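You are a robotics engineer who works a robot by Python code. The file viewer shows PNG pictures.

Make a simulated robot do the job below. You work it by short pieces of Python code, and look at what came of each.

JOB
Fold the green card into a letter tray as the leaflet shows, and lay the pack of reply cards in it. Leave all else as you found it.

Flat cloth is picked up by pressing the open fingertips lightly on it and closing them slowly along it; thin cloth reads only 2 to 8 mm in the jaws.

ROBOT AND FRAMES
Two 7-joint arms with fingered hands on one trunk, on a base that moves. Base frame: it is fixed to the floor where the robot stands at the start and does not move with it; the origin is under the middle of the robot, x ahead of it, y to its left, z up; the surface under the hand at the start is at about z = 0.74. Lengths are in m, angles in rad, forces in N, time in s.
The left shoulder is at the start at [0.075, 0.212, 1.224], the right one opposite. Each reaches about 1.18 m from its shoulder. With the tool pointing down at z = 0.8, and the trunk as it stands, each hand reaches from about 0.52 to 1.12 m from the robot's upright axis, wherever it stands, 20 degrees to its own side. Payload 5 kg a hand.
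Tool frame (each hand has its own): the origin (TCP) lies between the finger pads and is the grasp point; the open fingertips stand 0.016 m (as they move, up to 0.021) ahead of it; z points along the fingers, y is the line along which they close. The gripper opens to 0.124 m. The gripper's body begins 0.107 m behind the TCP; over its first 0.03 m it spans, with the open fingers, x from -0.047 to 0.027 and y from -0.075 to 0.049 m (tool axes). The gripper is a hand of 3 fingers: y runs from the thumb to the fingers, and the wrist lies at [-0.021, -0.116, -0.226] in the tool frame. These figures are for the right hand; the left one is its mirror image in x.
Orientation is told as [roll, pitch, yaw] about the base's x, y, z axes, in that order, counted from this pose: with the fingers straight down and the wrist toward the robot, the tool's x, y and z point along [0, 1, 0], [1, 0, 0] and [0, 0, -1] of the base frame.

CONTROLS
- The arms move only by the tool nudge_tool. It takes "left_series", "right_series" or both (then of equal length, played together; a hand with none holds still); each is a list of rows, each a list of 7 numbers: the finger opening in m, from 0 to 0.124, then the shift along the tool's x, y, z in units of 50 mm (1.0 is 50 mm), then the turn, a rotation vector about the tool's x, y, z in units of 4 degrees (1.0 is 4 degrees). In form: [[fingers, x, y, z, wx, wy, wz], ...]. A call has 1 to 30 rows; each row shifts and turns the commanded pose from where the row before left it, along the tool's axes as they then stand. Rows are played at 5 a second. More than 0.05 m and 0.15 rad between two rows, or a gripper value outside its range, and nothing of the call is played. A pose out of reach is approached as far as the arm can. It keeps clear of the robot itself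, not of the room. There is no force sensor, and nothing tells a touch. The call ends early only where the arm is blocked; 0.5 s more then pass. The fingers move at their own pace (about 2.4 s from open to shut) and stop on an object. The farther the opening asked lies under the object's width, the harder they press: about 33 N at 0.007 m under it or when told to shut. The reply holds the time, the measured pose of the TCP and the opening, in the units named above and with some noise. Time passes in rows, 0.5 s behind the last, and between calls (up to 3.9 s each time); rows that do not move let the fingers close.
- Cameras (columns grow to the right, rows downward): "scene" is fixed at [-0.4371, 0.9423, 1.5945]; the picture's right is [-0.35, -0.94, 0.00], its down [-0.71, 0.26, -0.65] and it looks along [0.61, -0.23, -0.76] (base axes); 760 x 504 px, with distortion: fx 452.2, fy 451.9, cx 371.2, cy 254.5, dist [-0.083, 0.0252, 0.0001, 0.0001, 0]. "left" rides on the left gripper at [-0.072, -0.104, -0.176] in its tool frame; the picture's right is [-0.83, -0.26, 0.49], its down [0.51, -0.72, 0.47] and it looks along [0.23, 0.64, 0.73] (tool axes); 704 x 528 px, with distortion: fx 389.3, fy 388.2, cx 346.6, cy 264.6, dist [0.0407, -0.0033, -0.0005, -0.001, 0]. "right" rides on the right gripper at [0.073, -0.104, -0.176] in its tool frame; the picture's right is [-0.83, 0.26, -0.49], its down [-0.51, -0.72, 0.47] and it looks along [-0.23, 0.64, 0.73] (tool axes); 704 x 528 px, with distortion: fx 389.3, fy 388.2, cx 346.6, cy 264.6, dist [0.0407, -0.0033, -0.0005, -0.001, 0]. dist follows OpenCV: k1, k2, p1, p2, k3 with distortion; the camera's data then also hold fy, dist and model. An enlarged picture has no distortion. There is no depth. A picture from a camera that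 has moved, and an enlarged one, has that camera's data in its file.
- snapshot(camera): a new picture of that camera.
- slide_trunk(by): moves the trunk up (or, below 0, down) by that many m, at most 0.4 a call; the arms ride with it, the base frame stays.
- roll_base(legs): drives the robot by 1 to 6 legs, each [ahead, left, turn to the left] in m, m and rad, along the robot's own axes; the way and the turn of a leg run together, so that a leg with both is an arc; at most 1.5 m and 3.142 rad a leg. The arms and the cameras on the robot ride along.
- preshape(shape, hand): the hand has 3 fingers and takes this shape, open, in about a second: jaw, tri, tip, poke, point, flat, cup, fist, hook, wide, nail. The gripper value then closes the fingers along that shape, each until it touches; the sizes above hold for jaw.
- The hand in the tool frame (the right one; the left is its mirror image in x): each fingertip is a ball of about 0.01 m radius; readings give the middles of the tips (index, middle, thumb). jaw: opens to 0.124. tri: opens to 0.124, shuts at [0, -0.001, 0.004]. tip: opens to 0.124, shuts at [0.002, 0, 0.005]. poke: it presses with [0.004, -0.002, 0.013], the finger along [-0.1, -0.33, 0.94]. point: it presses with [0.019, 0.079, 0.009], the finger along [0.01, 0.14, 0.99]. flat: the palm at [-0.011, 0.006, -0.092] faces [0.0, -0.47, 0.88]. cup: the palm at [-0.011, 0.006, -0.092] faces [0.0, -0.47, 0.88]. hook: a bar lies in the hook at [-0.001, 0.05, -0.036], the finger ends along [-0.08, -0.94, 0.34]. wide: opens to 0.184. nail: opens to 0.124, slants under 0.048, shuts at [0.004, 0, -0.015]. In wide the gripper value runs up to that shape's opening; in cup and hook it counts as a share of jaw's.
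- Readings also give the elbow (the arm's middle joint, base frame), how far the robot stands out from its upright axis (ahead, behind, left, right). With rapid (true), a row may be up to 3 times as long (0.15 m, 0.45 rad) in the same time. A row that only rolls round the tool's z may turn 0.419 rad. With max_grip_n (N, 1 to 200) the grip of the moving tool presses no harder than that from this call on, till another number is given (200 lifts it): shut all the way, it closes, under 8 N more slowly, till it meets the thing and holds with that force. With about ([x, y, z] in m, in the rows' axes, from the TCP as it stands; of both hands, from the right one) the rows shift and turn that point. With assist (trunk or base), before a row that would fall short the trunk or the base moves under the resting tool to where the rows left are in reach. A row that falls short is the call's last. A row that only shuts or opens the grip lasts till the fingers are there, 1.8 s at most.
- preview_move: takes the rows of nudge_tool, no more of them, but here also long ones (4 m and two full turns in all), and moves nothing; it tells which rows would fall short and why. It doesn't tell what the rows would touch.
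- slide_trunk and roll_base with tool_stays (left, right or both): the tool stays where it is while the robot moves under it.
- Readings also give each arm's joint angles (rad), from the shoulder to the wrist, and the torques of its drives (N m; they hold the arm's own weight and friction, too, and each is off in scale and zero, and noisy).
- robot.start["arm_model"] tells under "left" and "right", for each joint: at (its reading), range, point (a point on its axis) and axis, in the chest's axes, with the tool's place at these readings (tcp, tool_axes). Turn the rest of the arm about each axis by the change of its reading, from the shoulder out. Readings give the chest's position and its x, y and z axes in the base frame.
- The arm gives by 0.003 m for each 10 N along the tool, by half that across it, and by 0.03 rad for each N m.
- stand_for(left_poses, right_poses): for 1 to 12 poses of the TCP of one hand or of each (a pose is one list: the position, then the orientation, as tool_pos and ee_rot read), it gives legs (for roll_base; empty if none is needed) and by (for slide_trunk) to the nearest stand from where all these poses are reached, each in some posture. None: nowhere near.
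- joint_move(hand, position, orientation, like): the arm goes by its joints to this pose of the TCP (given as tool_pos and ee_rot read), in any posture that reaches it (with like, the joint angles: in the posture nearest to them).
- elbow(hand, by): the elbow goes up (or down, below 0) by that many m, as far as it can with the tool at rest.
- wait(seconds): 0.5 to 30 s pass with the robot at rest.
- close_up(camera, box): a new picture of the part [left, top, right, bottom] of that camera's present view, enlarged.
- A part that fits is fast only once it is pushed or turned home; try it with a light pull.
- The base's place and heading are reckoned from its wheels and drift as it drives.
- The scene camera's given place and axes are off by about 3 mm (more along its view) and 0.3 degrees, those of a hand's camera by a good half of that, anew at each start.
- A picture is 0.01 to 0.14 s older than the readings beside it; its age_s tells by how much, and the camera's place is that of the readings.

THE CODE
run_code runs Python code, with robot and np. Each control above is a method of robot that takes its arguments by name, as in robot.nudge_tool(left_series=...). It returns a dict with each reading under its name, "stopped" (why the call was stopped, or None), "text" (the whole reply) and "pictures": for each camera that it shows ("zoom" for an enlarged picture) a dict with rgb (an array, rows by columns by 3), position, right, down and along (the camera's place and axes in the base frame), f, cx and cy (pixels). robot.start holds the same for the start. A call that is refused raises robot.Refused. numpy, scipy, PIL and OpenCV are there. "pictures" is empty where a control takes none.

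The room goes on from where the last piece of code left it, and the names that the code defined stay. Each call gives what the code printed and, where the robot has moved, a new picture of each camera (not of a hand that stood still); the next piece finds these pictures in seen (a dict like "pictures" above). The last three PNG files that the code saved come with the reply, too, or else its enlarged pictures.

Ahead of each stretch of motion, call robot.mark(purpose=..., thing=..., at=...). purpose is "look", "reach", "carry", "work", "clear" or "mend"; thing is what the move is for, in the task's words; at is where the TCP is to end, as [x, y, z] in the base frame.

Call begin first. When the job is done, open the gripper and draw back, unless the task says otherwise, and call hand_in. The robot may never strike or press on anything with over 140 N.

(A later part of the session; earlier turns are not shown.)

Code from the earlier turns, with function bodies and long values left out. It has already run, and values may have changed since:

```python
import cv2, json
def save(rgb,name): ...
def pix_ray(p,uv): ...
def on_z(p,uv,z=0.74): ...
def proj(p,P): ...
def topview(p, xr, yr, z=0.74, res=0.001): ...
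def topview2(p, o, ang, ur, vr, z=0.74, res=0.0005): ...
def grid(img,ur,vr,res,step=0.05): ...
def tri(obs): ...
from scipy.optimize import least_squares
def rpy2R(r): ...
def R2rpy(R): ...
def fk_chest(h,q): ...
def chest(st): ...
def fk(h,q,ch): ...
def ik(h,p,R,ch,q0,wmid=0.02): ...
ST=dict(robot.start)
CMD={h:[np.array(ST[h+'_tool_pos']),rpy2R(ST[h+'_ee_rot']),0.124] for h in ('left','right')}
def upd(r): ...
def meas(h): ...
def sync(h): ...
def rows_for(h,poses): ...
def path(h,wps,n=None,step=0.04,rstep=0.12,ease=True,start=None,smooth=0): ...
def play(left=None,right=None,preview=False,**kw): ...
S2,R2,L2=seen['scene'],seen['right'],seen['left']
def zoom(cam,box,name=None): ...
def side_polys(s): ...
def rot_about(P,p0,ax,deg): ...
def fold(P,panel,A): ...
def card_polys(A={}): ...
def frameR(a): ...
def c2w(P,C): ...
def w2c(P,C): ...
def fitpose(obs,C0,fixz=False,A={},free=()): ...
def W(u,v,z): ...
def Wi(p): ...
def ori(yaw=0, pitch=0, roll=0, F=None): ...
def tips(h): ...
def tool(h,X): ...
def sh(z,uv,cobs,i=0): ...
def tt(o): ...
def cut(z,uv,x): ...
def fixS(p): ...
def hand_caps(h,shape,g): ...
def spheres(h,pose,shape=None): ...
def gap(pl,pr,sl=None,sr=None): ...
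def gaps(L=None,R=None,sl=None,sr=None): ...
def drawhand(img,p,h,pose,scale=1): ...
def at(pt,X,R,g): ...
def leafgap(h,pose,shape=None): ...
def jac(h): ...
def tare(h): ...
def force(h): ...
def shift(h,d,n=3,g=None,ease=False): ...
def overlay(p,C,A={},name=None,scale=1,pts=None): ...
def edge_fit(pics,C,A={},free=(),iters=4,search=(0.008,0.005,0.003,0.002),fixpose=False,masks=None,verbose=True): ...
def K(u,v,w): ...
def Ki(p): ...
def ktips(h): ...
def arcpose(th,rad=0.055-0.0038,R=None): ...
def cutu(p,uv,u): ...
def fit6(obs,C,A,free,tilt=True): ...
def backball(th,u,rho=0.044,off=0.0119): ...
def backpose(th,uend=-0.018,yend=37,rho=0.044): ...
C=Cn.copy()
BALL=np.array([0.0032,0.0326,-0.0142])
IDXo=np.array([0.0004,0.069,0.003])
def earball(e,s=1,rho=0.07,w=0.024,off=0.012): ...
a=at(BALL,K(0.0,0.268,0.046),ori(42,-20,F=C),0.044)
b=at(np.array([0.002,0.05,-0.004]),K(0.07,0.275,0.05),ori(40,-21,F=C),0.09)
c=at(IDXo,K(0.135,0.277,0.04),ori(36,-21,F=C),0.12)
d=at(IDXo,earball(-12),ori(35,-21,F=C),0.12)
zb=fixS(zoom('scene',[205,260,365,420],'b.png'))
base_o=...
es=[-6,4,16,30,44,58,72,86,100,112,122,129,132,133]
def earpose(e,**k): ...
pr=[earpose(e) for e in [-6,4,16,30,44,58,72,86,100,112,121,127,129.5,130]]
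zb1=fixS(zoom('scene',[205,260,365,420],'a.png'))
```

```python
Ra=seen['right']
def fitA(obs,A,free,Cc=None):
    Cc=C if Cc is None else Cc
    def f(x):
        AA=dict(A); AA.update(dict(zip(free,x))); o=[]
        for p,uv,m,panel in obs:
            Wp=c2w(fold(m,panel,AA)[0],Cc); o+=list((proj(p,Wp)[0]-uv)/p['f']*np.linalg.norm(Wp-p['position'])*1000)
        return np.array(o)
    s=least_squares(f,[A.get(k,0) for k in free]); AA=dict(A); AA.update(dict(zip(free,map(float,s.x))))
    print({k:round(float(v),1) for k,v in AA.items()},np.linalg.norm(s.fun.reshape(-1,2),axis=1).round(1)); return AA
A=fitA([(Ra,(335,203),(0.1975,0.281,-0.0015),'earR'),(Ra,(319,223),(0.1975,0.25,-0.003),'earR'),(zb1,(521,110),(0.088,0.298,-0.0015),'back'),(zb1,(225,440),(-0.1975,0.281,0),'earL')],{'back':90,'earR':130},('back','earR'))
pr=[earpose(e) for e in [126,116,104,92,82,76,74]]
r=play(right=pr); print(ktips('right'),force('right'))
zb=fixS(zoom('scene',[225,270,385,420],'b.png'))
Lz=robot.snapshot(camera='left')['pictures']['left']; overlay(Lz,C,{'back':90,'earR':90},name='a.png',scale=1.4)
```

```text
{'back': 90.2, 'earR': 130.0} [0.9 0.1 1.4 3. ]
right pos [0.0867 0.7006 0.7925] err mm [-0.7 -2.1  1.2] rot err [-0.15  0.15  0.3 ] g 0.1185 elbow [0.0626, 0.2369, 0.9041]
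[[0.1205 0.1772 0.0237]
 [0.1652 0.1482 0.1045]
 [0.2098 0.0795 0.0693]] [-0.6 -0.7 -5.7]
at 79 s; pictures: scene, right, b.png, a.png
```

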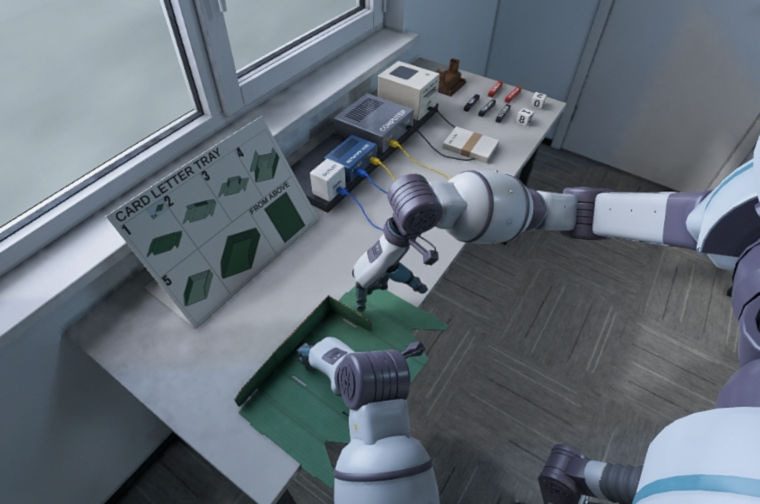

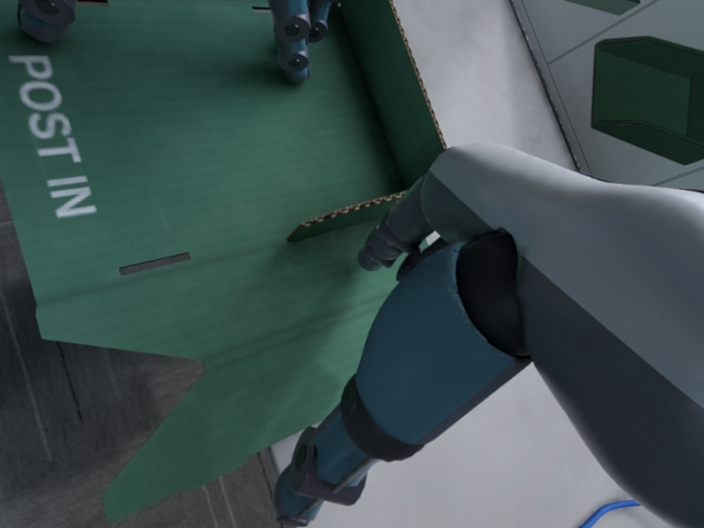

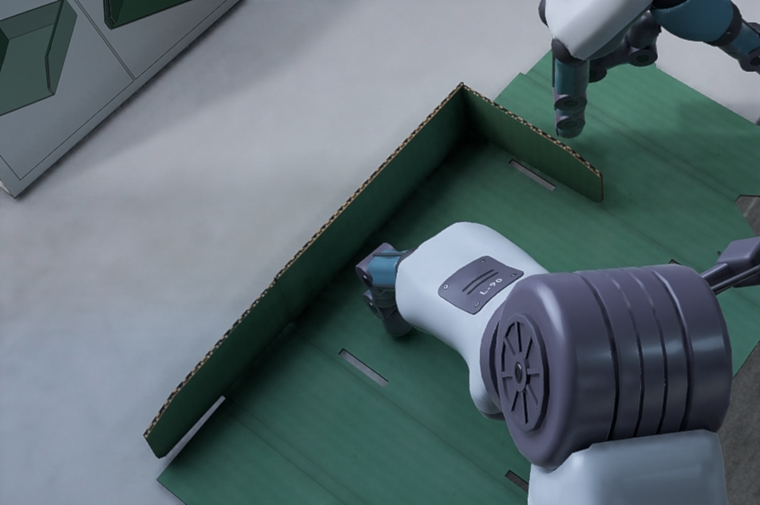

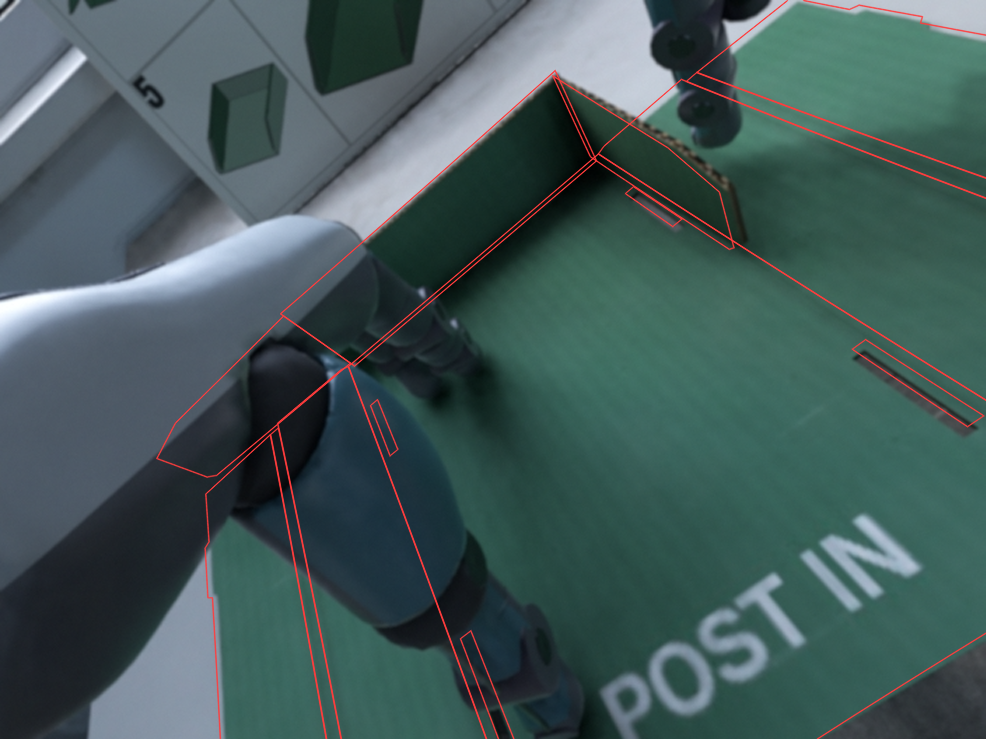

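```python
Ra=seen['right']
A=fitA([(Ra,(302,224),(0.1975,0.281,-0.0015),'earR'),(Ra,(288,241),(0.1975,0.25,-0.0015),'earR'),(zb,(601,172),(0.1975,0.281,-0.0015),'earR'),(zb,(462,84),(0.088,0.298,-0.0015),'back'),(zb,(146,435),(-0.1975,0.281,0),'earL')],{'back':90,'earR':87},('back','earR'))
IDXL=np.array([-0.0088,0.0706,0.0043]); IDXR=np.array([0.0088,0.0712,0.0045])
def earposeL(e,**k):
    f=np.clip(e,0,130)/130
    return at(IDXL,earball(e,s=-1,**k),ori(-35-3*f,-21+5*f,F=C),0.124)
FING_R=np.array([-0.0035,0.0715,0.0045]); FING_L=np.array([0.0035,0.071,0.0045])
holdR=lambda w: at(FING_R,K(0.022,0.198,w),ori(16,-0.7,F=C),0.124)
upR=at(IDXo,K(0.105,0.185,0.085),ori(32,-8,F=C),0.12)
pr=path('right',[at(IDXo,K(0.12,0.178,0.06),ori(40,-15,F=C),0.12),upR],n=7)
p,R_,g=CMD['left']
l1=(p+[0,0,0.012],ori(-10,-3,F=C),0.124)
l2=at(IDXL,K(-0.06,0.19,0.082),ori(-20,-10,F=C),0.124)
pl=path('left',[l1,l2],n=7)
print(gaps(pl,pr,sr='jaw'))
l3=at(IDXL,K(-0.14,0.275,0.082),ori(-33,-19,F=C),0.124); l4=at(IDXL,K(-0.153,0.275,0.05),ori(-35,-21,F=C),0.124)
pl2=path('left',[l3,l4,earposeL(-12)],start=l2,n=11)
pr2=path('right',[holdR(0.082),holdR(0.014)],start=upR,n=10); pr2+=path('right',[holdR(0.0058)],start=pr2[-1],n=3,ease=False)
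print(gaps(pl2,pr2,sr='jaw'))
print(gaps([earposeL(e) for e in range(0,140,11)],[holdR(0.01)],sr='jaw'))
print(play(pl+pl2,pr+pr2,preview=True))
```

```text
{'back': 89.4, 'earR': 88.5} [2.1 2.3 1.9 1.1 4. ]
[0.102 0.107 0.112 0.113 0.115 0.119 0.122]
[0.119 0.114 0.113 0.114 0.119 0.122 0.14  0.15  0.156 0.154 0.153 0.153 0.154]
[0.151 0.147 0.142 0.135 0.126 0.117 0.106 0.094 0.082 0.069 0.055 0.042 0.03 ]
every row is in reach
left fingertips at the last pose, as now bent (base frame): [[0.023, 1.043, 0.766], [0.026, 1.067, 0.764], [-0.107, 1.054, 0.819]]
right fingertips at the last pose, as now bent (base frame): [[0.059, 0.856, 0.749], [0.022, 0.792, 0.81], [-0.031, 0.749, 0.752]]
at 79 s; pictures: scene
```

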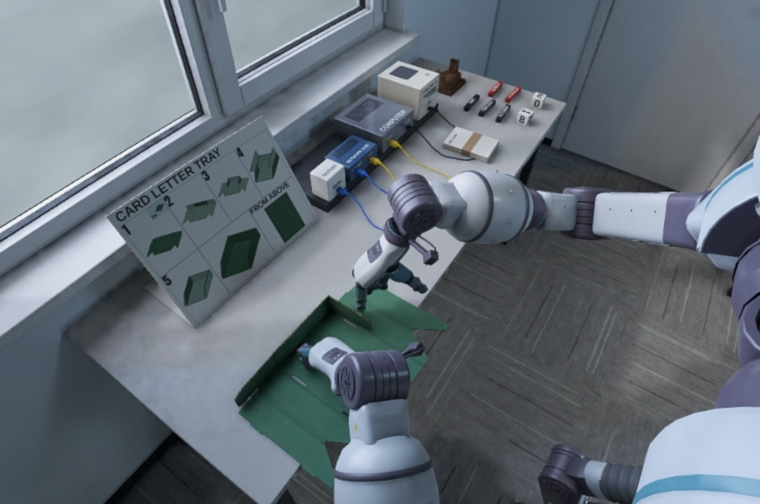

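```python
robot.mark(purpose='reach',thing='left ear of the green card',at=list(map(float,pl2[-1][0])))
r=play(pl,pr)
r=robot.preshape(shape='jaw',hand='right'); upd(r); CMD['right'][2]=0.124; tare('right')
robot.mark(purpose='reach',thing='base of the green card',at=list(map(float,pr2[-1][0])))
r=play(pl2,pr2); print(ST['right_fingertips'],ktips('right'),force('right'),ST['left_fingertips'],ktips('left')); tare('left')
zb=fixS(zoom('scene',[225,270,385,420],'b.png'))
```

```text
left pos [-0.0566  0.9132  0.8405] err mm [ 0.3  0.8 -1. ] rot err [-0.02 -0.15  0.3 ] g 0.1227 elbow [-0.518, 0.9882, 0.8722]
right pos [0.0721 0.7185 0.8405] err mm [-0.1  0.2 -0.1] rot err [ 0.03 -0.01  0.14] g 0.1185 elbow [0.0542, 0.2273, 0.9026]
left pos [-0.0394  1.0526  0.7946] err mm [-0.8  0.  -1.7] rot err [-0.06 -0.2   0.24] g 0.1227 elbow [-0.4868, 1.0266, 0.9169]
right pos [0.0155 0.8048 0.7564] err mm [-0.   0.5  2.2] rot err [ 0.84 -1.16  0.15] g 0.1198 elbow [-0.0134, 0.2855, 0.836]
[[0.009, 0.0708, 0.0047], [-0.016, 0.0714, 0.0051], [0.0003, -0.0727, 0.0022]] [[0.0095 0.1942 0.0095]
 [0.0334 0.2018 0.0093]
 [0.0578 0.0588 0.0103]] [-4.6 -2.8 -8.5] [[-0.0081, 0.0687, 0.0052], [0.0146, 0.0714, 0.0047], [0.0, -0.0716, 0.0023]] [[-0.1563  0.2675  0.0224]
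 [-0.1734  0.2827  0.0218]
 [-0.2372  0.1653  0.0749]]
at 85 s; pictures: scene, right, left, b.png
```

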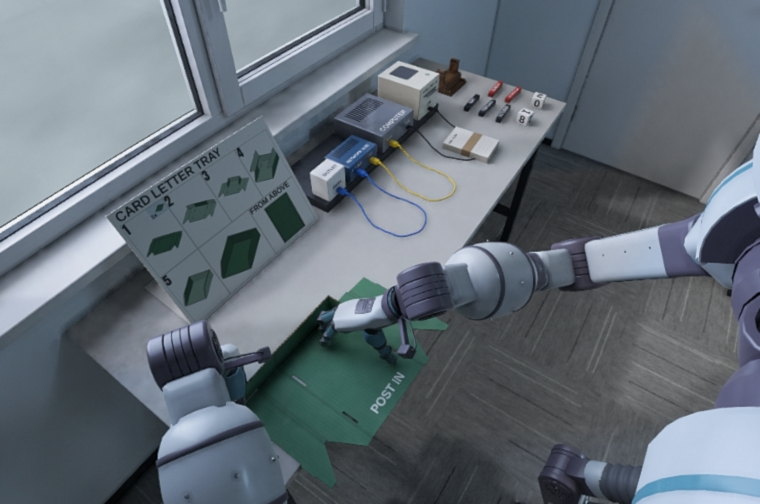

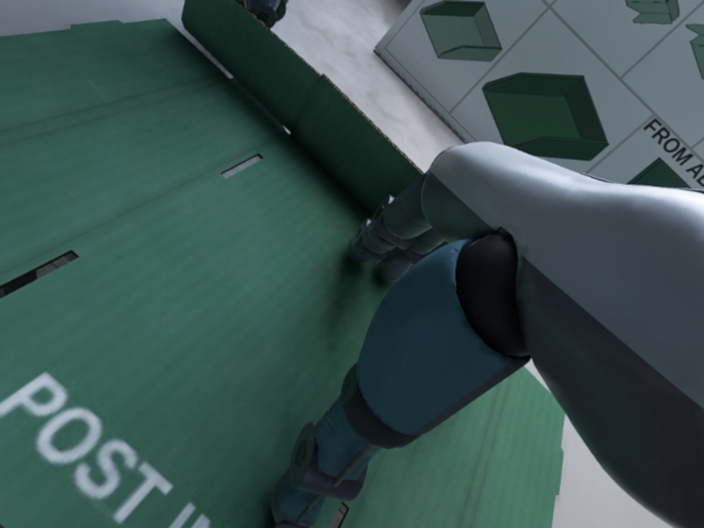

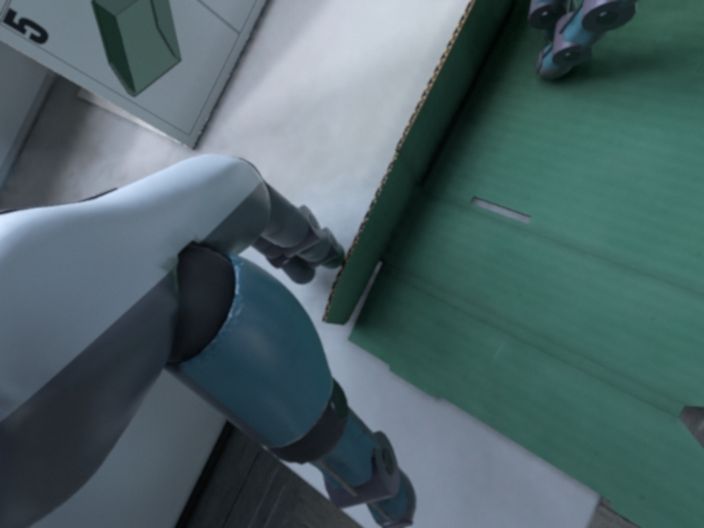

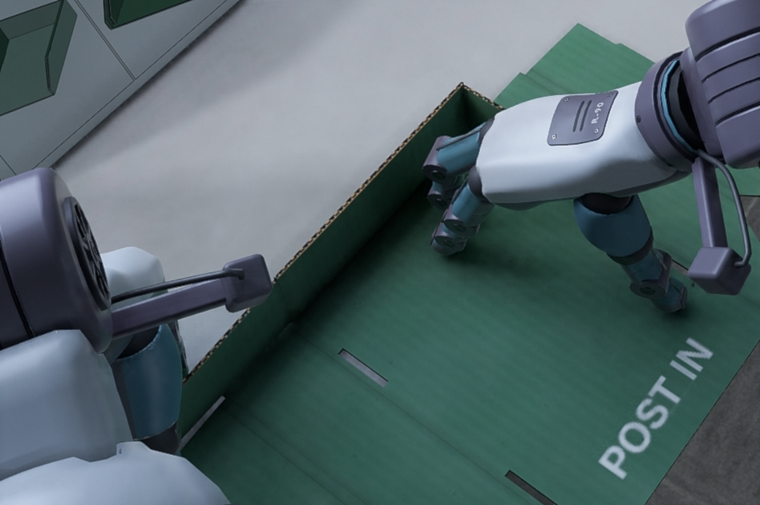

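```python
IDXL=np.array([-0.0083,0.0692,0.005])
pl=[earposeL(e) for e in [-6,4,16,30,44,58,72,86,100,112,122,128,130.5,131]]
robot.mark(purpose='work',thing='left ear of the green card',at=list(map(float,pl[-1][0])))
r=play(pl); print(ktips('left'),force('left'),force('right'))
L1_=robot.snapshot(camera='left')['pictures']['left']; R1_=robot.snapshot(camera='right')['pictures']['right']
overlay(L1_,C,{'back':90,'earR':88,'earL':131},name='a.png',scale=1.4)
pl=[earposeL(e) for e in [127,117,104,92,82,76,74]]
r=play(pl); print(ktips('left'),force('left'))
R2_=robot.snapshot(camera='right')['pictures']['right']
overlay(R2_,C,{'back':90,'earR':88,'earL':89},name='b.png',scale=1.4)
```

```text
left pos [-0.0552  0.9222  0.7896] err mm [-1.4  0.6 -1.3] rot err [-0.07 -0.18  0.54] g 0.1224 elbow [-0.5171, 0.9974, 0.8798]
[[-0.0509  0.1826  0.0232]
 [-0.0708  0.1985  0.0226]
 [-0.1413  0.0801  0.0639]] [ 4.   0.8 -7.9] [-5.9 -1.7 -8.4]
left pos [-0.0936  0.9743  0.7911] err mm [-0.1 -0.3 -2.2] rot err [-0.23 -0.27  0.05] g 0.1224 elbow [-0.5508, 1.0134, 0.8974]
[[-0.118   0.1808  0.022 ]
 [-0.1359  0.195   0.0211]
 [-0.2048  0.0771  0.0679]] [-0.5 -0.5 -6.4]
at 90 s; pictures: scene, left, a.png, b.png
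```

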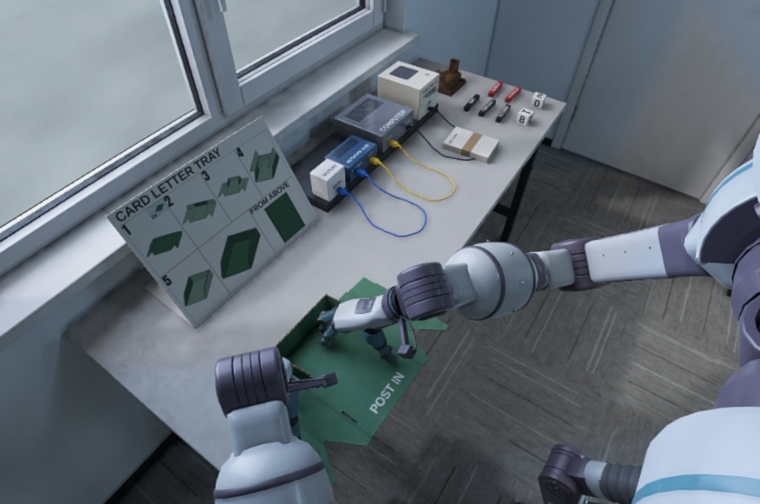

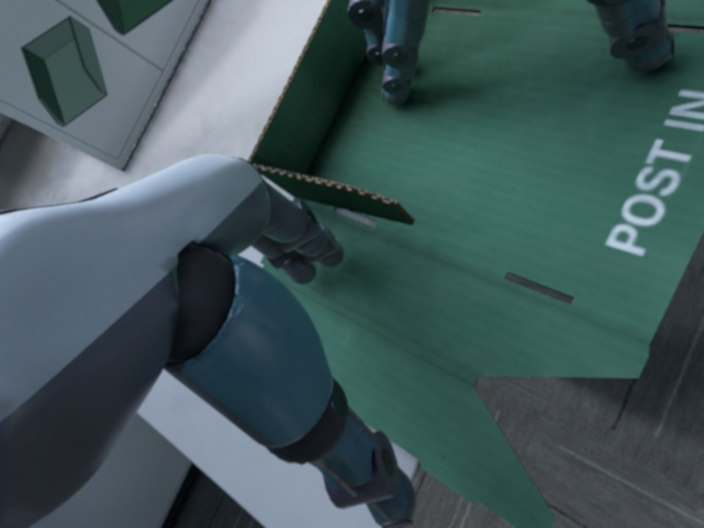

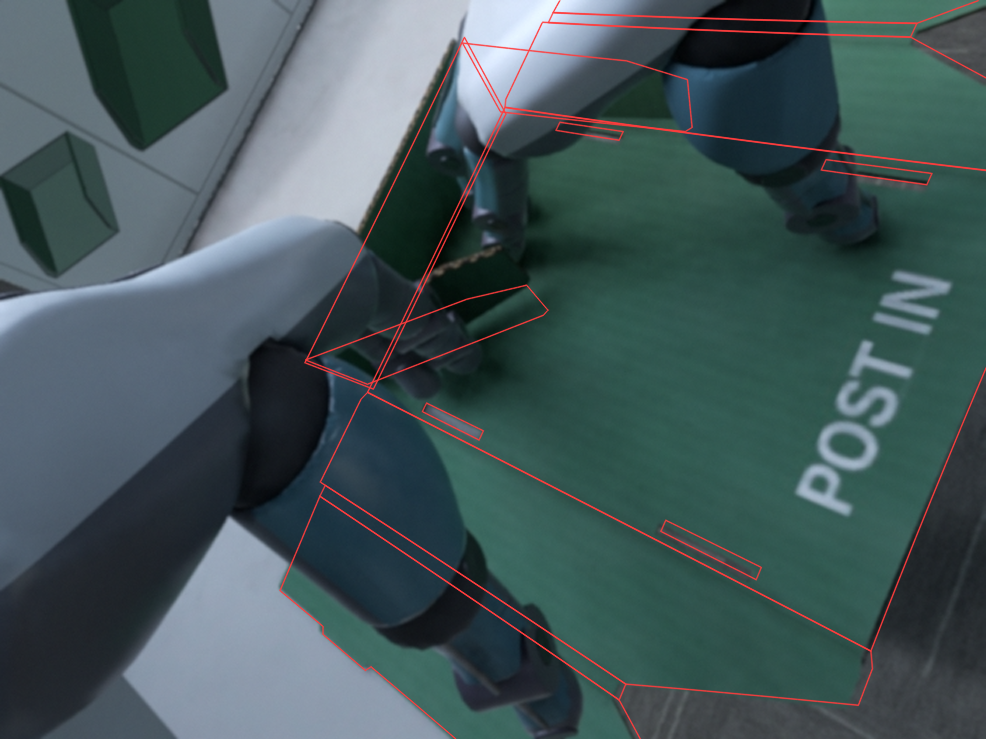

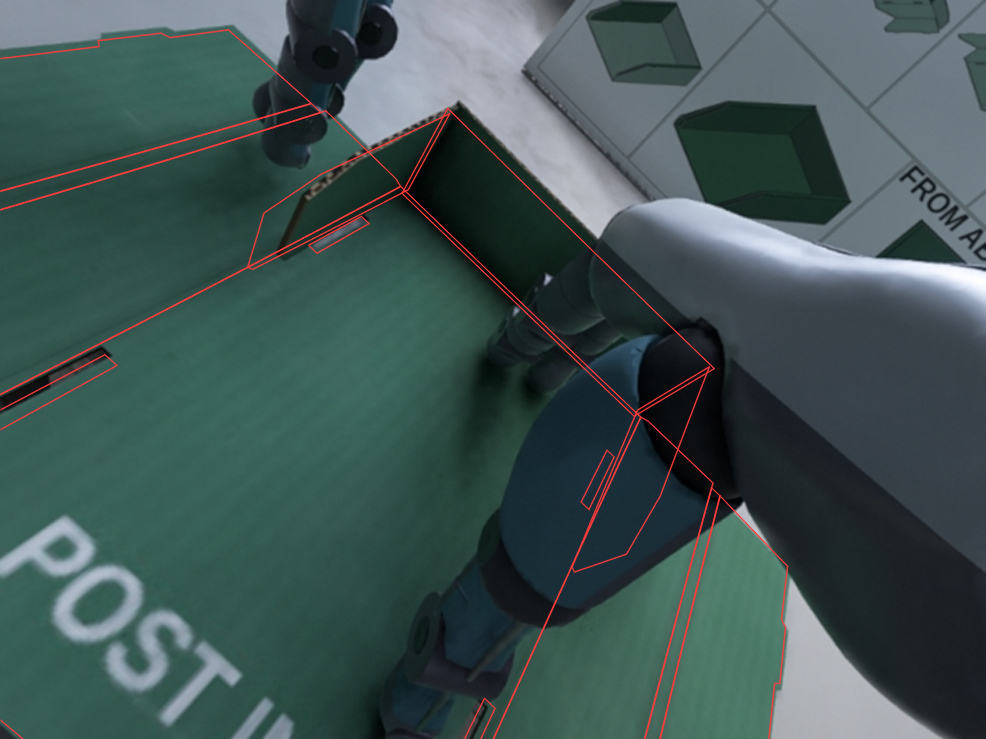

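```python
zl=zoom('left',[230,120,450,285],'a.png'); zr=zoom('right',[170,50,370,200],'b.png'); zb=fixS(zoom('scene',[255,285,385,400],'c.png'))
```

```text
at 90 s; pictures: a.png, b.png, c.png
```

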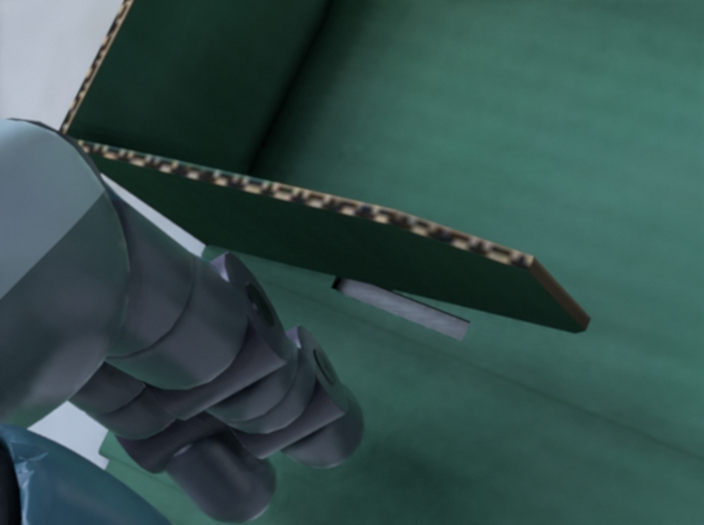

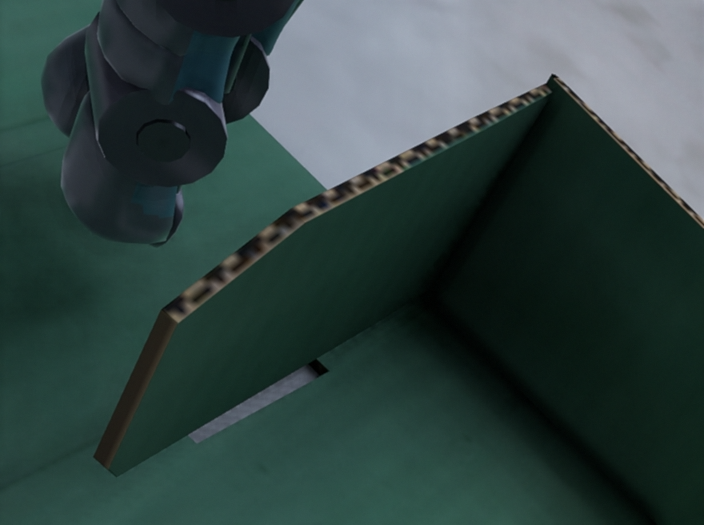

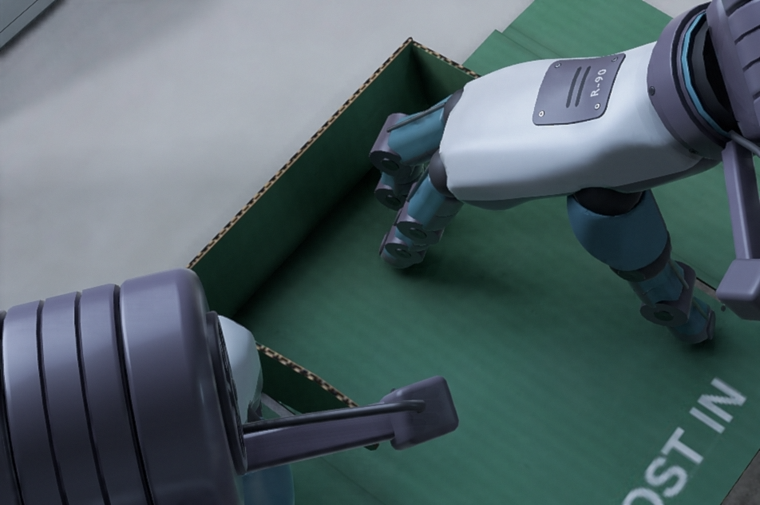

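```python
for nm,o in (('tip top',[(zl,(532,261)),(zr,(171,315))]),('tip bottom',[(zl,(585,322)),(zr,(103,464))]),('knee',[(zl,(398,217)),(zr,(298,213))]),('corner',[(zl,(64,132)),(zr,(552,76))]),('slot front in',[(zl,(471,322)),(zr,(195,444))])):
    X,e=tri(o); print(nm,Ki(X),e)
A=fitA([(zl,(532,261),(-0.1975,0.281,-0.0015),'earL'),(zr,(171,315),(-0.1975,0.281,-0.0015),'earL'),(zl,(585,322),(-0.1975,0.25,-0.0015),'earL'),(zr,(103,464),(-0.1975,0.25,-0.0015),'earL'),(zb,(410,39),(0.088,0.298,-0.0015),'back')],{'back':90,'earL':97},('back','earL'))
A1=fitA([(L1_,(501/1.4,246/1.4),(-0.1975,0.281,-0.0015),'earL'),(L1_,(529/1.4,281/1.4),(-0.1975,0.25,-0.0015),'earL')],{'back':87,'earL':135},('earL',))
```

```text
tip top [-0.0795  0.1414  0.05  ] [0.0008, 0.0008]
tip bottom [-0.0796  0.1388  0.0192] [0.0011, 0.0011]
knee [-0.0814  0.1659  0.0576] [0.0001, 0.0001]
corner [-0.0867  0.2473  0.057 ] [0.0004, 0.0004]
slot front in [-0.0835  0.1704  0.0003] [0.0008, 0.0008]
{'back': 81.8, 'earL': 94.6} [0.9 1.4 3.1 0.3 1.6]
{'back': 87.0, 'earL': 141.3} [2.4 2.7]
at 90 s; pictures: none, as the robot has not moved
```

```python
from scipy.optimize import minimize
import matplotlib; matplotlib.use('Agg'); import matplotlib.pyplot as plt
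# 2D: x outboard from the base crease (mm), y up from the card's mid-plane
Ls=np.array([55.5,6.5,52.5])
def chain(t):
    a=np.cumsum(t); return np.vstack([[0,0],np.cumsum(np.c_[np.cos(a),np.sin(a)]*Ls[:,None],0)])
def segd(P,a,b):
    d=b-a; t=np.clip((P-a)@d/(d@d),0,1); return np.linalg.norm(P-a-t*d),t
def hand2d(B,al,g,dist=0):
    al=np.radians(al); z=np.array([-np.sin(al),-np.cos(al)]); y=np.array([-np.cos(al),np.sin(al)])
    sl=np.radians(np.interp(g,[0,45,124],[25,15,-5])+dist)
    up=-z*np.cos(sl)+y*np.sin(sl)
    T=B-y*(g+21); upt=-z*np.cos(sl)-y*np.sin(sl)
    return [(B+up*s,10.4 if s<15 else 11) for s in (0,5,10,15,20,26,33,40)]+[(T+upt*s,11) for s in (0,8,16,24)]
def sim2d(plan,ratio,dist=0,sub=4):
    k=np.array([1,ratio,ratio]); rest=np.zeros(3); t=np.zeros(3); Y=np.radians(41); out=[]
    plan=np.array(plan)
    for i in range(len(plan)):
      for f in (np.arange(sub)+1)/sub:
        s=plan[max(i-1,0)]*(1-f)+plan[i]*f; H=hand2d(s[:2],s[2],s[3],dist); Hc=np.array([h[0] for h in H]); Hr=np.array([h[1] for h in H])+1.5
        def pen(x):
            P=chain(x); o=[]
            for j in range(3):
                d=P[j+1]-P[j]; tt=np.clip((Hc-P[j])@d/(d@d),0,1); o.append(np.maximum(0,Hr-np.linalg.norm(Hc-P[j]-tt[:,None]*d,axis=1)))
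            return np.array(o)
        def E(x):
            e=np.abs(x-rest); hub=np.where(e<Y,0.5*e*e,Y*(e-0.5*Y))
            return (k*hub).sum()+0.01*(pen(x)**2).sum()+0.01*((x-t)**2).sum()
        t=minimize(E,t,bounds=[(0,np.radians(91)),(0,np.radians(100)),(0,np.radians(100))],method='L-BFGS-B').x
        rest=np.clip(rest,t-Y,t+Y)
      P=chain(t); d,tt=segd(Hc[0],P[2],P[3]); out.append(np.r_[np.degrees(t),d,tt*52.5,pen(t)[:,8:].max()])
    return np.array(out)
def pol(r,b): return [r*np.cos(np.radians(b)),r*np.sin(np.radians(b))]
plan=[[128,-21,48,124],[118,-21,48,124],[110,-18,48,124],pol(104,-5)+[48,124],pol(100,2)+[47,124],pol(96,10)+[45,124],pol(93,19)+[42,118],pol(91,28)+[38,110],pol(90,37)+[34,102],pol(89,46)+[30,94],pol(89,55)+[27,86],pol(89,64)+[25,78],pol(89,73)+[23,72],pol(90,82)+[22,66],
[-2,91,22,62],[-14,89,22,58],[-25,84,22,54],[-34,76,21,50],[-40,66,20,45],[-43,56,15,40],[-42,46,10,36],[-37,37,4,29],[-30,30,-2,22],[-24,27,-7,15],[-18,26,-10,9]]
fig,ax=plt.subplots(1,3,figsize=(15,6))
for a_,ratio in zip(ax,(0.5,0.75,2.5)):
    o=sim2d(plan,ratio); print(ratio); print(o.round(0).astype(int).T)
    for t,s in zip(o,plan):
        P=chain(np.radians(t[:3])); a_.plot(P[:,0],P[:,1],'g',lw=0.7); a_.add_patch(plt.Circle(s[:2],10.4,fill=False,color='r',lw=0.5)); a_.add_patch(plt.Circle(hand2d(np.array(s[:2]),s[2],s[3])[8][0],11,fill=False,color='b',lw=0.5))
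    a_.set_aspect('equal'); a_.set_xlim(-70,150); a_.set_ylim(-40,130)
plt.tight_layout(); plt.savefig('a.png',dpi=80); plt.close()
print('leg foot',Wi(on_z(L2,[(512,472)],0.0)), [Wi(on_z(L2,[(440,440)],z))[0] for z in (0.3,0.5,0.65)])
```

```text
Traceback (most recent call last):
  File "code58", line 3, in <module>
    import matplotlib; matplotlib.use('Agg'); import matplotlib.pyplot as plt
    ^^^^^^^^^^^^^^^^^
ModuleNotFoundError: No module named 'matplotlib'
at 90 s; pictures: none, as the robot has not moved
```

```python
from scipy.optimize import minimize
Ls=np.array([55.5,6.5,52.5])
def chain(t):
    a=np.cumsum(t); return np.vstack([[0,0],np.cumsum(np.c_[np.cos(a),np.sin(a)]*Ls[:,None],0)])
def segd(P,a,b):
    d=b-a; t=np.clip((P-a)@d/(d@d),0,1); return np.linalg.norm(P-a-t*d),t
def hand2d(B,al,g,dist=0):
    al=np.radians(al); z=np.array([-np.sin(al),-np.cos(al)]); y=np.array([-np.cos(al),np.sin(al)])
    sl=np.radians(np.interp(g,[0,45,124],[25,15,-5])+dist)
    up=-z*np.cos(sl)+y*np.sin(sl)
    T=B-y*(g+21); upt=-z*np.cos(sl)-y*np.sin(sl)
    return [(B+up*s,10.4 if s<15 else 11) for s in (0,5,10,15,20,26,33,40)]+[(T+upt*s,11) for s in (0,8,16,24)]
def sim2d(plan,ratio,dist=0,sub=4):
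    k=np.array([1,ratio,ratio]); rest=np.zeros(3); t=np.zeros(3); Y=np.radians(41); out=[]
    plan=np.array(plan,float)
    for i in range(len(plan)):
      for f in (np.arange(sub)+1)/sub:
        s=plan[max(i-1,0)]*(1-f)+plan[i]*f; H=hand2d(s[:2],s[2],s[3],dist); Hc=np.array([h[0] for h in H]); Hr=np.array([h[1] for h in H])+1.5
        def pen(x):
            P=chain(x); o=[]
            for j in range(3):
                d=P[j+1]-P[j]; tt=np.clip((Hc-P[j])@d/(d@d),0,1); o.append(np.maximum(0,Hr-np.linalg.norm(Hc-P[j]-tt[:,None]*d,axis=1)))
            return np.array(o)
        def E(x):
            e=np.abs(x-rest); hub=np.where(e<Y,0.5*e*e,Y*(e-0.5*Y))
            return (k*hub).sum()+0.01*(pen(x)**2).sum()+0.01*((x-t)**2).sum()
        t=minimize(E,t,bounds=[(0,np.radians(91)),(0,np.radians(100)),(0,np.radians(100))],method='L-BFGS-B').x
        rest=np.clip(rest,t-Y,t+Y)
      P=chain(t); d,tt=segd(Hc[0],P[2],P[3]); out.append(np.r_[np.degrees(t),d,tt*52.5,pen(t)[:,8:].max()])
    return np.array(out)
def pol(r,b): return [r*np.cos(np.radians(b)),r*np.sin(np.radians(b))]
def show2d(plan,ratios=(0.5,0.75,2.5)):
    ims=[]
    for ratio in ratios:
        o=sim2d(plan,ratio); print(ratio); print(o.round(0).astype(int).T)
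        im=np.full((400,480,3),255,np.uint8); px=lambda p:(int((p[0]+70)*2.2),int((135-p[1])*2.2))
        for t,s in zip(o,plan):
            P=chain(np.radians(t[:3])); cv2.polylines(im,[np.array([px(p) for p in P])],False,(0,140,0),1,cv2.LINE_AA)
            cv2.circle(im,px(s[:2]),23,(255,0,0),1,cv2.LINE_AA); cv2.circle(im,px(hand2d(np.array(s[:2]),s[2],s[3])[8][0]),24,(0,0,255),1,cv2.LINE_AA)
        ims.append(im)
    save(np.hstack(ims),'a.png')
plan=[[128,-21,48,124],[118,-21,48,124],[110,-18,48,124],pol(104,-5)+[48,124],pol(100,2)+[47,124],pol(96,10)+[45,124],pol(93,19)+[42,118],pol(91,28)+[38,110],pol(90,37)+[34,102],pol(89,46)+[30,94],pol(89,55)+[27,86],pol(89,64)+[25,78],pol(89,73)+[23,72],pol(90,82)+[22,66],
[-2,91,22,62],[-14,89,22,58],[-25,84,22,54],[-34,76,21,50],[-40,66,20,45],[-43,56,15,40],[-42,46,10,36],[-37,37,4,29],[-30,30,-2,22],[-24,27,-7,15],[-18,26,-10,9]]
show2d(plan)
print('leg foot',Wi(on_z(L2,[(512,472)],0.0)), [Wi(on_z(L2,[(440,440)],z))[0] for z in (0.3,0.5,0.65)])
```

```text
0.5
[[  0   0   0   4   7   0   0   0   0   0   0   0   0   0   0   0   0   0   0   0   0   0   0   0   0]
 [  0   0   0   4   7   0   0   0   0   0   0   0   0   0   0   0   0   0   0   0   0   0   0   0   0]
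 [  0   0   0   3   7   0   0   0   0   0   0   0   0   0   0   0   0   0   0   0   0   0   0   0   0]
 [ 25  21  19  21  18  17  30  43  54  64  74  83  92 102 111 117 121 122 121 119 114 106  97  90  84]
 [ 52  52  48  39  34  33  26  18  10   0   0   0   0   0   0   0   0   0   0   0   0   0   0   0   0]
 [  0   0   0   0   0   0   0   0   0   0   0   0   0   0   0   0   0   0   0   0   0   0   0   0   0]]
0.75
[[  0   0   0   4   8   0   0   0   0   0   0   0   0   0   0   0   0   0   0   0   0   0   0   0   0]
 [  0   0   0   3   6   0   0   0   0   0   0   0   0   0   0   0   0   0   0   0   0   0   0   0   0]
 [  0   0   0   3   5   0   0   0   0   0   0   0   0   0   0   0   0   0   0   0   0   0   0   0   0]
 [ 25  21  19  21  19  17  30  43  54  64  74  83  92 102 111 117 121 122 121 119 114 106  97  90  84]
 [ 52  52  48  39  34  33  26  18  10   0   0   0   0   0   0   0   0   0   0   0   0   0   0   0   0]
 [  0   0   0   0   0   0   0   0   0   0   0   0   0   0   0   0   0   0   0   0   0   0   0   0   0]]
2.5
[[  0   0   0   6  12   0   0   0   0   0   0   0   0   0   0   0   0   0   0   0   0   0   0   0   0]
 [  0   0   0   1   2   0   0   0   0   0   0   0   0   0   0   0   0   0   0   0   0   0   0   0   0]
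 [  0   0   0   1   2   0   0   0   0   0   0   0   0   0   0   0   0   0   0   0   0   0   0   0   0]
 [ 25  21  19  21  20  17  30  43  54  64  74  83  92 102 111 117 121 122 121 119 114 106  97  90  84]
 [ 52  52  48  39  35  33  26  18  10   0   0   0   0   0   0   0   0   0   0   0   0   0   0   0   0]
 [  0   0   0   0   0   0   0   0   0   0   0   0   0   0   0   0   0   0   0   0   0   0   0   0   0]]
leg foot [[-0.2463  0.0022  0.    ]] [array([-0.2878,  0.066 ,  0.3   ]), array([-0.2509,  0.0076,  0.5   ]), array([-0.2231, -0.0362,  0.65  ])]
at 90 s; pictures: a.png
```

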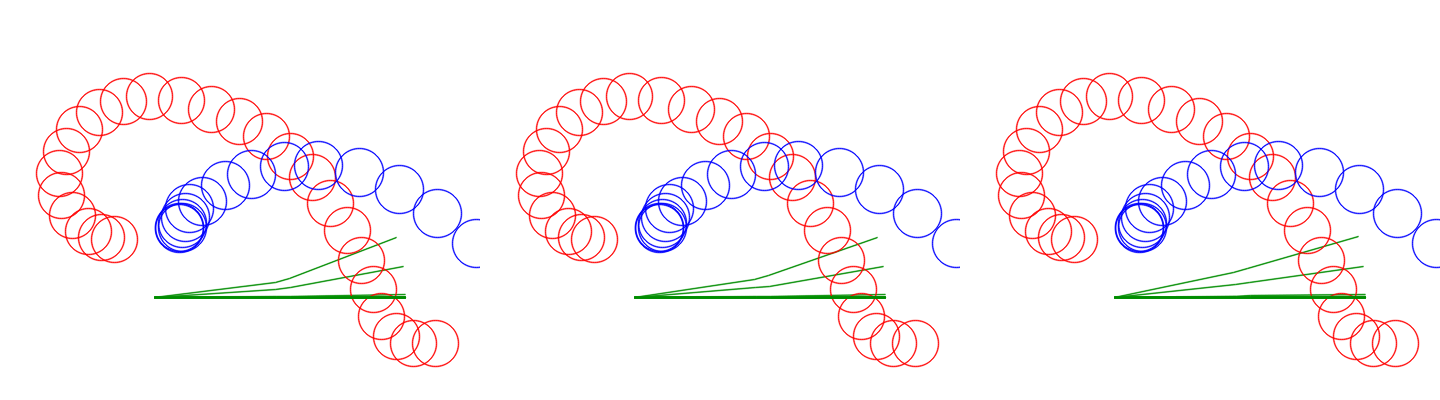

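```python
def sim2d(plan,ratio,dist=0,sub=5):
    k=np.array([1,ratio,ratio]); rest=np.zeros(3); t=np.zeros(3); Y=np.radians(41); out=[]
    plan=np.array(plan,float); hi=np.radians([91,100,100]); d=np.radians([2.5,4,4])
    for i in range(len(plan)):
      for f in (np.arange(sub)+1)/sub:
        s=plan[max(i-1,0)]*(1-f)+plan[i]*f; H=hand2d(s[:2],s[2],s[3],dist); Hc=np.array([h[0] for h in H]); Hr=np.array([h[1] for h in H])+1.5
        def pen(x):
            P=chain(x); o=[]
            for j in range(3):
                dd=P[j+1]-P[j]; tt=np.clip((Hc-P[j])@dd/(dd@dd),0,1); o.append(np.maximum(0,Hr-np.linalg.norm(Hc-P[j]-tt[:,None]*dd,axis=1)))
            return np.array(o)
        def E(x):
            e=np.abs(x-rest); hub=np.where(e<Y,0.5*e*e,Y*(e-0.5*Y))
            return (k*hub).sum()+0.01*(pen(x)**2).sum()
        for it in range(2):
            t=minimize(E,t,bounds=list(zip(np.maximum(0,t-d),np.minimum(hi,t+d))),method='L-BFGS-B').x
        rest=np.clip(rest,t-Y,t+Y)
      P=chain(t); dist_,tt=segd(Hc[0],P[2],P[3]); out.append(np.r_[np.degrees(t),dist_,tt*52.5,pen(t)[:,8:].max()])
    return np.array(out)
show2d(plan)
```

```text
0.5
[[  0   0   0   4   7  10  15  23  27  29  22   5   0   0   0   0   0   0   0   0   0   0   0   0   0]
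 [  0   0   0   4   7  12  16  19  26  34  49  45  18  18  18  18  18  18  18  18  18  18  18  18  18]
 [  0   0   0   3   7  11  14  16  21  29  37  28   0   0   0   0   0   0   0   0   0   0   0   0   0]
 [ 25  21  19  21  18  15  12  12  12  11  12  36  90 100 109 115 119 121 120 118 113 105  96  89  83]
 [ 52  52  48  39  34  31  29  27  28  31  44  52   0   0   0   0   0   0   0   0   0   0   0   0   0]
 [  0   0   0   0   0   0   0   0   0   0   0   0   0   0   0   0   0   0   0   0   0   0   0   0   0]]
0.75
[[  0   0   0   4   8  13  18  26  33  39  47  56  65  72  79  89  91  86  78  85  86  88  87  89  89]
 [  0   0   0   3   6   9  13  15  18  22  25  25  25  26  28  26  34  50  69  76  88 100 100 100 100]
 [  0   0   0   3   5   8  12  12  14  18  20  20  20  21  23  21  28  36  37  36  36  38  54  66  78]
 [ 25  21  19  21  19  16  13  12  12  11  11  11  11  11  11  11  11  11  11  11  11  11  11  11  11]
 [ 52  52  48  39  34  31  28  27  26  26  26  26  26  28  30  28  29  35  46  40  39  35  35  32  29]
 [  0   0   0   0   0   0   0   0   0   0   0   0   0   0   0   0   0   0   0   0   1   1   1   2   2]]
2.5
[[  0   0   0   6  12  18  25  33  40  49  59  68  77  86  91  91  91  91  91  91  87  88  86  88  88]
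 [  0   0   0   1   2   4   5   7   8   8   7   6   6   6  11  22  32  42  58  71  86 100 100 100 100]
 [  0   0   0   1   2   3   5   6   7   7   5   5   5   5   9  18  27  35  35  36  36  36  51  62  73]
 [ 25  21  19  21  20  18  16  14  13  12  12  11  11  11  11  10  10   9  10  10  10  10   9   9   9]
 [ 52  52  48  39  35  31  28  26  25  25  25  25  25  26  27  28  29  31  33  35  38  36  36  33  30]
 [  0   0   0   0   0   0   0   0   0   0   0   0   0   0   0   0   0   0   0   0   0   1   2   2   2]]
at 90 s; pictures: a.png
```

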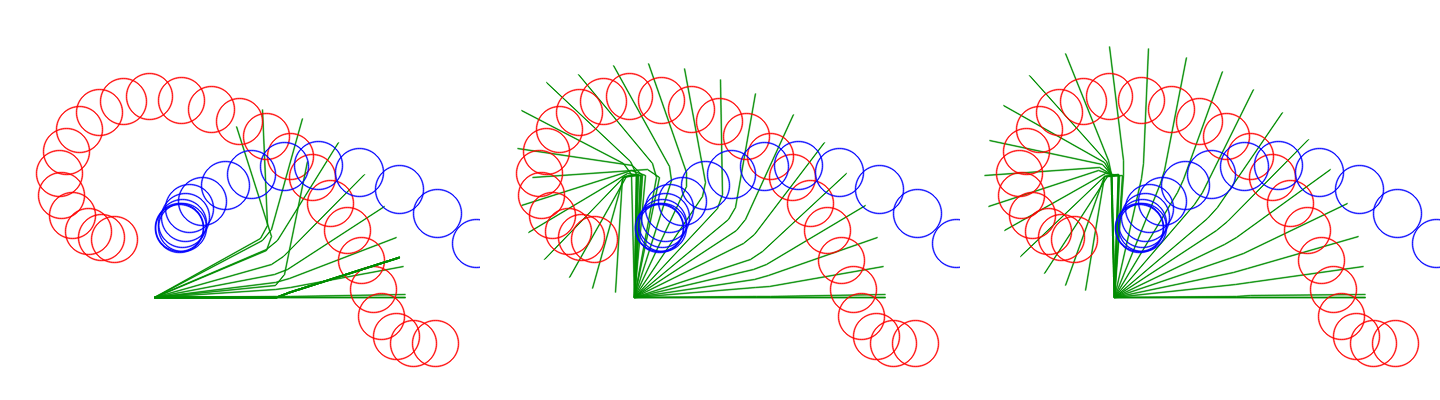

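```python
# rows: x, y (mm, finger centre from the side crease), pitch, opening mm, v mm, yaw
SW=[[137,-18,48,124,48,76],[126,-21,48,124,48,76],[117,-21,48,124,48,76],[110,-18,48,124,48,76],pol(104,-5)+[48,124,48,76],pol(98,2)+[47,122,48,77],pol(93,10)+[45,116,50,78],pol(88,19)+[42,108,60,79],pol(84,28)+[38,99,70,81],pol(82,37)+[33,90,77,83],pol(81,46)+[28,81,88,85],pol(80,55)+[24,73,104,87],pol(80,64)+[22,67,118,88],pol(81,73)+[21,63,124,89],pol(84,82)+[21,61,125,90],
[-2,88,21,60,125,90],[-14,88,22,57,125,90],[-25,84,22,53,125,90],[-34,76,21,49,125,90],[-40,66,20,45,125,90],[-43,56,15,41,125,90],[-42,46,10,37,125,90],[-37,38,4,30,125,90],[-30,31,-2,23,125,90],[-24,28,-7,16,125,90],[-19,27,-10,10,125,90]]
show2d([s[:4] for s in SW],ratios=(0.4,0.75))
def swpose(s,sd):
    sg=1 if sd=='R' else -1; g=s[3]/1000
    F=np.array([-0.0036*sg,g/2+0.0095,0.0048])
    return at(F,K(sg*(0.091+s[0]/1000),s[4]/1000,-0.0015+s[1]/1000),ori(sg*s[5],s[2],F=C),g)
def tablegap(h,pose):
    s=spheres(h,pose,'jaw'); q=Wi(s[:,:3]); dv=(-0.046+0.0172*q[:,0])-q[:,1]; dz=q[:,2]-0.74; du=-0.297-q[:,0]
    d=np.c_[dv,dz,du]; return round(float((np.where(d.max(1)>0,np.linalg.norm(np.maximum(d,0),axis=1),d.max(1))-s[:,3]).min()),3)
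PL=[swpose(s,'L') for s in SW]
print([tablegap('left',p) for p in PL]); print(gaps(PL,None))
ap=path('left',[at(FING_L,K(-0.175,0.135,0.036),ori(-50,-4,F=C),0.124),at(FING_L,K(-0.228,0.062,0.028),ori(-68,28,F=C),0.124),at(FING_L,K(-0.233,0.048,0.0),ori(-75,44,F=C),0.124),PL[0]],rstep=0.115)
print(len(ap),[tablegap('left',p) for p in ap]); print(play(ap+PL[1:12],preview=True))
q=np.array(ST['left_joint angles'])
for p in (ap+PL)[::3]:
    q,e,er,mg,pts=ik('left',p[0],p[1],chest(ST),q); print(q.round(2),round(e,4),round(mg,2),Wi(pts[3]).round(2),Wi(pts[5]).round(2))
```

```text
0.4
[[  0   0   0   0   3   6  10  16  24  29  16  12   0   6   9  12  13   9   5   2   1   0   0   0   0   0]
 [  0   0   0   0   4   9  14  18  22  31  55  66  55  40  45  53  63  77  94 100 100 100 100 100 100 100]
 [  0   0   0   0   4   8  12  15  17  23  36  37  23   9  13  20  28  36  37  45  52  57  60  62  62  63]
 [ 29  24  21  19  21  19  15  12  12  11  12  12  38  69  70  67  60  58  58  58  56  52  44  35  29  24]
 [ 52  52  52  48  39  32  27  24  19  19  35  47  52  33  46  52  52  52  52  52  52  52  52  52  52  52]
 [  0   0   0   0   0   0   0   0   0   0   0   0   0   0   0   0   0   0   0   0   0   0   0   0   0   0]]
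0.75
[[  0   0   0   0   4   9  14  19  28  37  46  56  65  73  80  84  91  91  86  78  83  85  86  85  87  89]
 [  0   0   0   0   3   6  10  14  15  16  17  16  16  17  20  23  25  34  50  69  77  88 100 100 100 100]
 [  0   0   0   0   3   6   9  12  12  12  12  11  11  12  15  19  20  28  36  37  36  36  37  53  65  76]
 [ 29  24  21  19  21  20  17  13  12  11  11  11  11  11  11  11  11  11  11  11  11  11  11  11  11  11]
 [ 52  52  52  48  39  32  27  23  19  17  16  15  15  16  19  25  26  29  35  46  42  40  36  35  32  29]
 [  0   0   0   0   0   0   0   0   0   0   0   0   0   0   0   0   0   0   0   0   0   1   1   1   1   2]]
[0.007, 0.007, 0.008, 0.008, 0.008, 0.009, 0.014, 0.021, 0.014, 0.004, 0.002, 0.019, 0.031, 0.039, 0.045, 0.051, 0.05, 0.048, 0.043, 0.035, 0.031, 0.027, 0.026, 0.022, 0.019, 0.018]
[0.256 0.247 0.24  0.233 0.227 0.221 0.211 0.198 0.183 0.169 0.154 0.137 0.122 0.108 0.095 0.081 0.07  0.06  0.052 0.043 0.035 0.032 0.03  0.026 0.02  0.016]
15 [0.016, 0.019, 0.023, 0.027, 0.027, 0.026, 0.025, 0.024, 0.023, 0.021, 0.016, 0.009, 0.007, 0.007, 0.007]
every row is in reach
left fingertips at the last pose, as now bent (base frame): [[-0.098, 0.912, 0.817], [-0.079, 0.924, 0.816], [-0.171, 1.022, 0.76]]
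[ 1.21  0.97 -0.92  2.03  1.05 -1.33  0.21] 0.0 0.49 [-0.53 -0.33  1.01] [-0.21 -0.02  1.04]
[ 1.08  1.23 -0.91  2.11  1.23 -0.92 -0.11] 0.0 0.41 [-0.59 -0.42  1.08] [-0.31 -0.08  1.02]
[ 0.62  1.32 -0.56  2.04  1.72 -0.63 -0.77] 0.0 0.48 [-0.61 -0.49  1.09] [-0.4  -0.12  0.97]
[ 0.21  1.08 -0.06  1.87  2.11 -0.88 -1.41] 0.0 0.64 [-0.57 -0.57  1.  ] [-0.48 -0.15  0.9 ]
[ 0.3   0.7   0.12  1.6   2.1  -1.37 -1.63] 0.0 0.63 [-0.46 -0.57  0.86] [-0.52 -0.14  0.79]
[ 0.36  0.62  0.11  1.47  2.13 -1.48 -1.72] 0.0 0.52 [-0.43 -0.55  0.83] [-0.52 -0.13  0.74]
[ 0.35  0.59  0.1   1.52  2.1  -1.45 -1.7 ] 0.0 0.56 [-0.42 -0.56  0.83] [-0.49 -0.13  0.74]
[ 0.35  0.63  0.08  1.64  2.08 -1.4  -1.59] 0.0 0.61 [-0.44 -0.56  0.84] [-0.47 -0.12  0.79]
[ 0.49  0.79 -0.1   1.77  1.97 -1.31 -1.39] 0.0 0.7 [-0.49 -0.5   0.88] [-0.42 -0.06  0.89]
[ 0.8   0.88 -0.4   1.8   1.88 -1.26 -1.22] 0.0 0.71 [-0.51 -0.41  0.93] [-0.36  0.    0.97]
[ 0.92  0.88 -0.53  1.82  1.87 -1.23 -1.16] 0.0 0.69 [-0.51 -0.38  0.95] [-0.31  0.02  0.99]
[ 0.95  0.85 -0.6   1.84  1.83 -1.17 -1.12] 0.0 0.67 [-0.5  -0.37  0.94] [-0.28  0.02  0.98]
[ 1.1   0.88 -0.82  1.88  1.67 -1.13 -0.97] 0.0 0.64 [-0.5  -0.33  0.97] [-0.23  0.01  0.99]
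[ 1.36  0.88 -1.13  1.92  1.46 -1.18 -0.72] 0.0 0.59 [-0.5  -0.28  1.02] [-0.17  0.01  1.01]
at 90 s; pictures: scene, a.png
```

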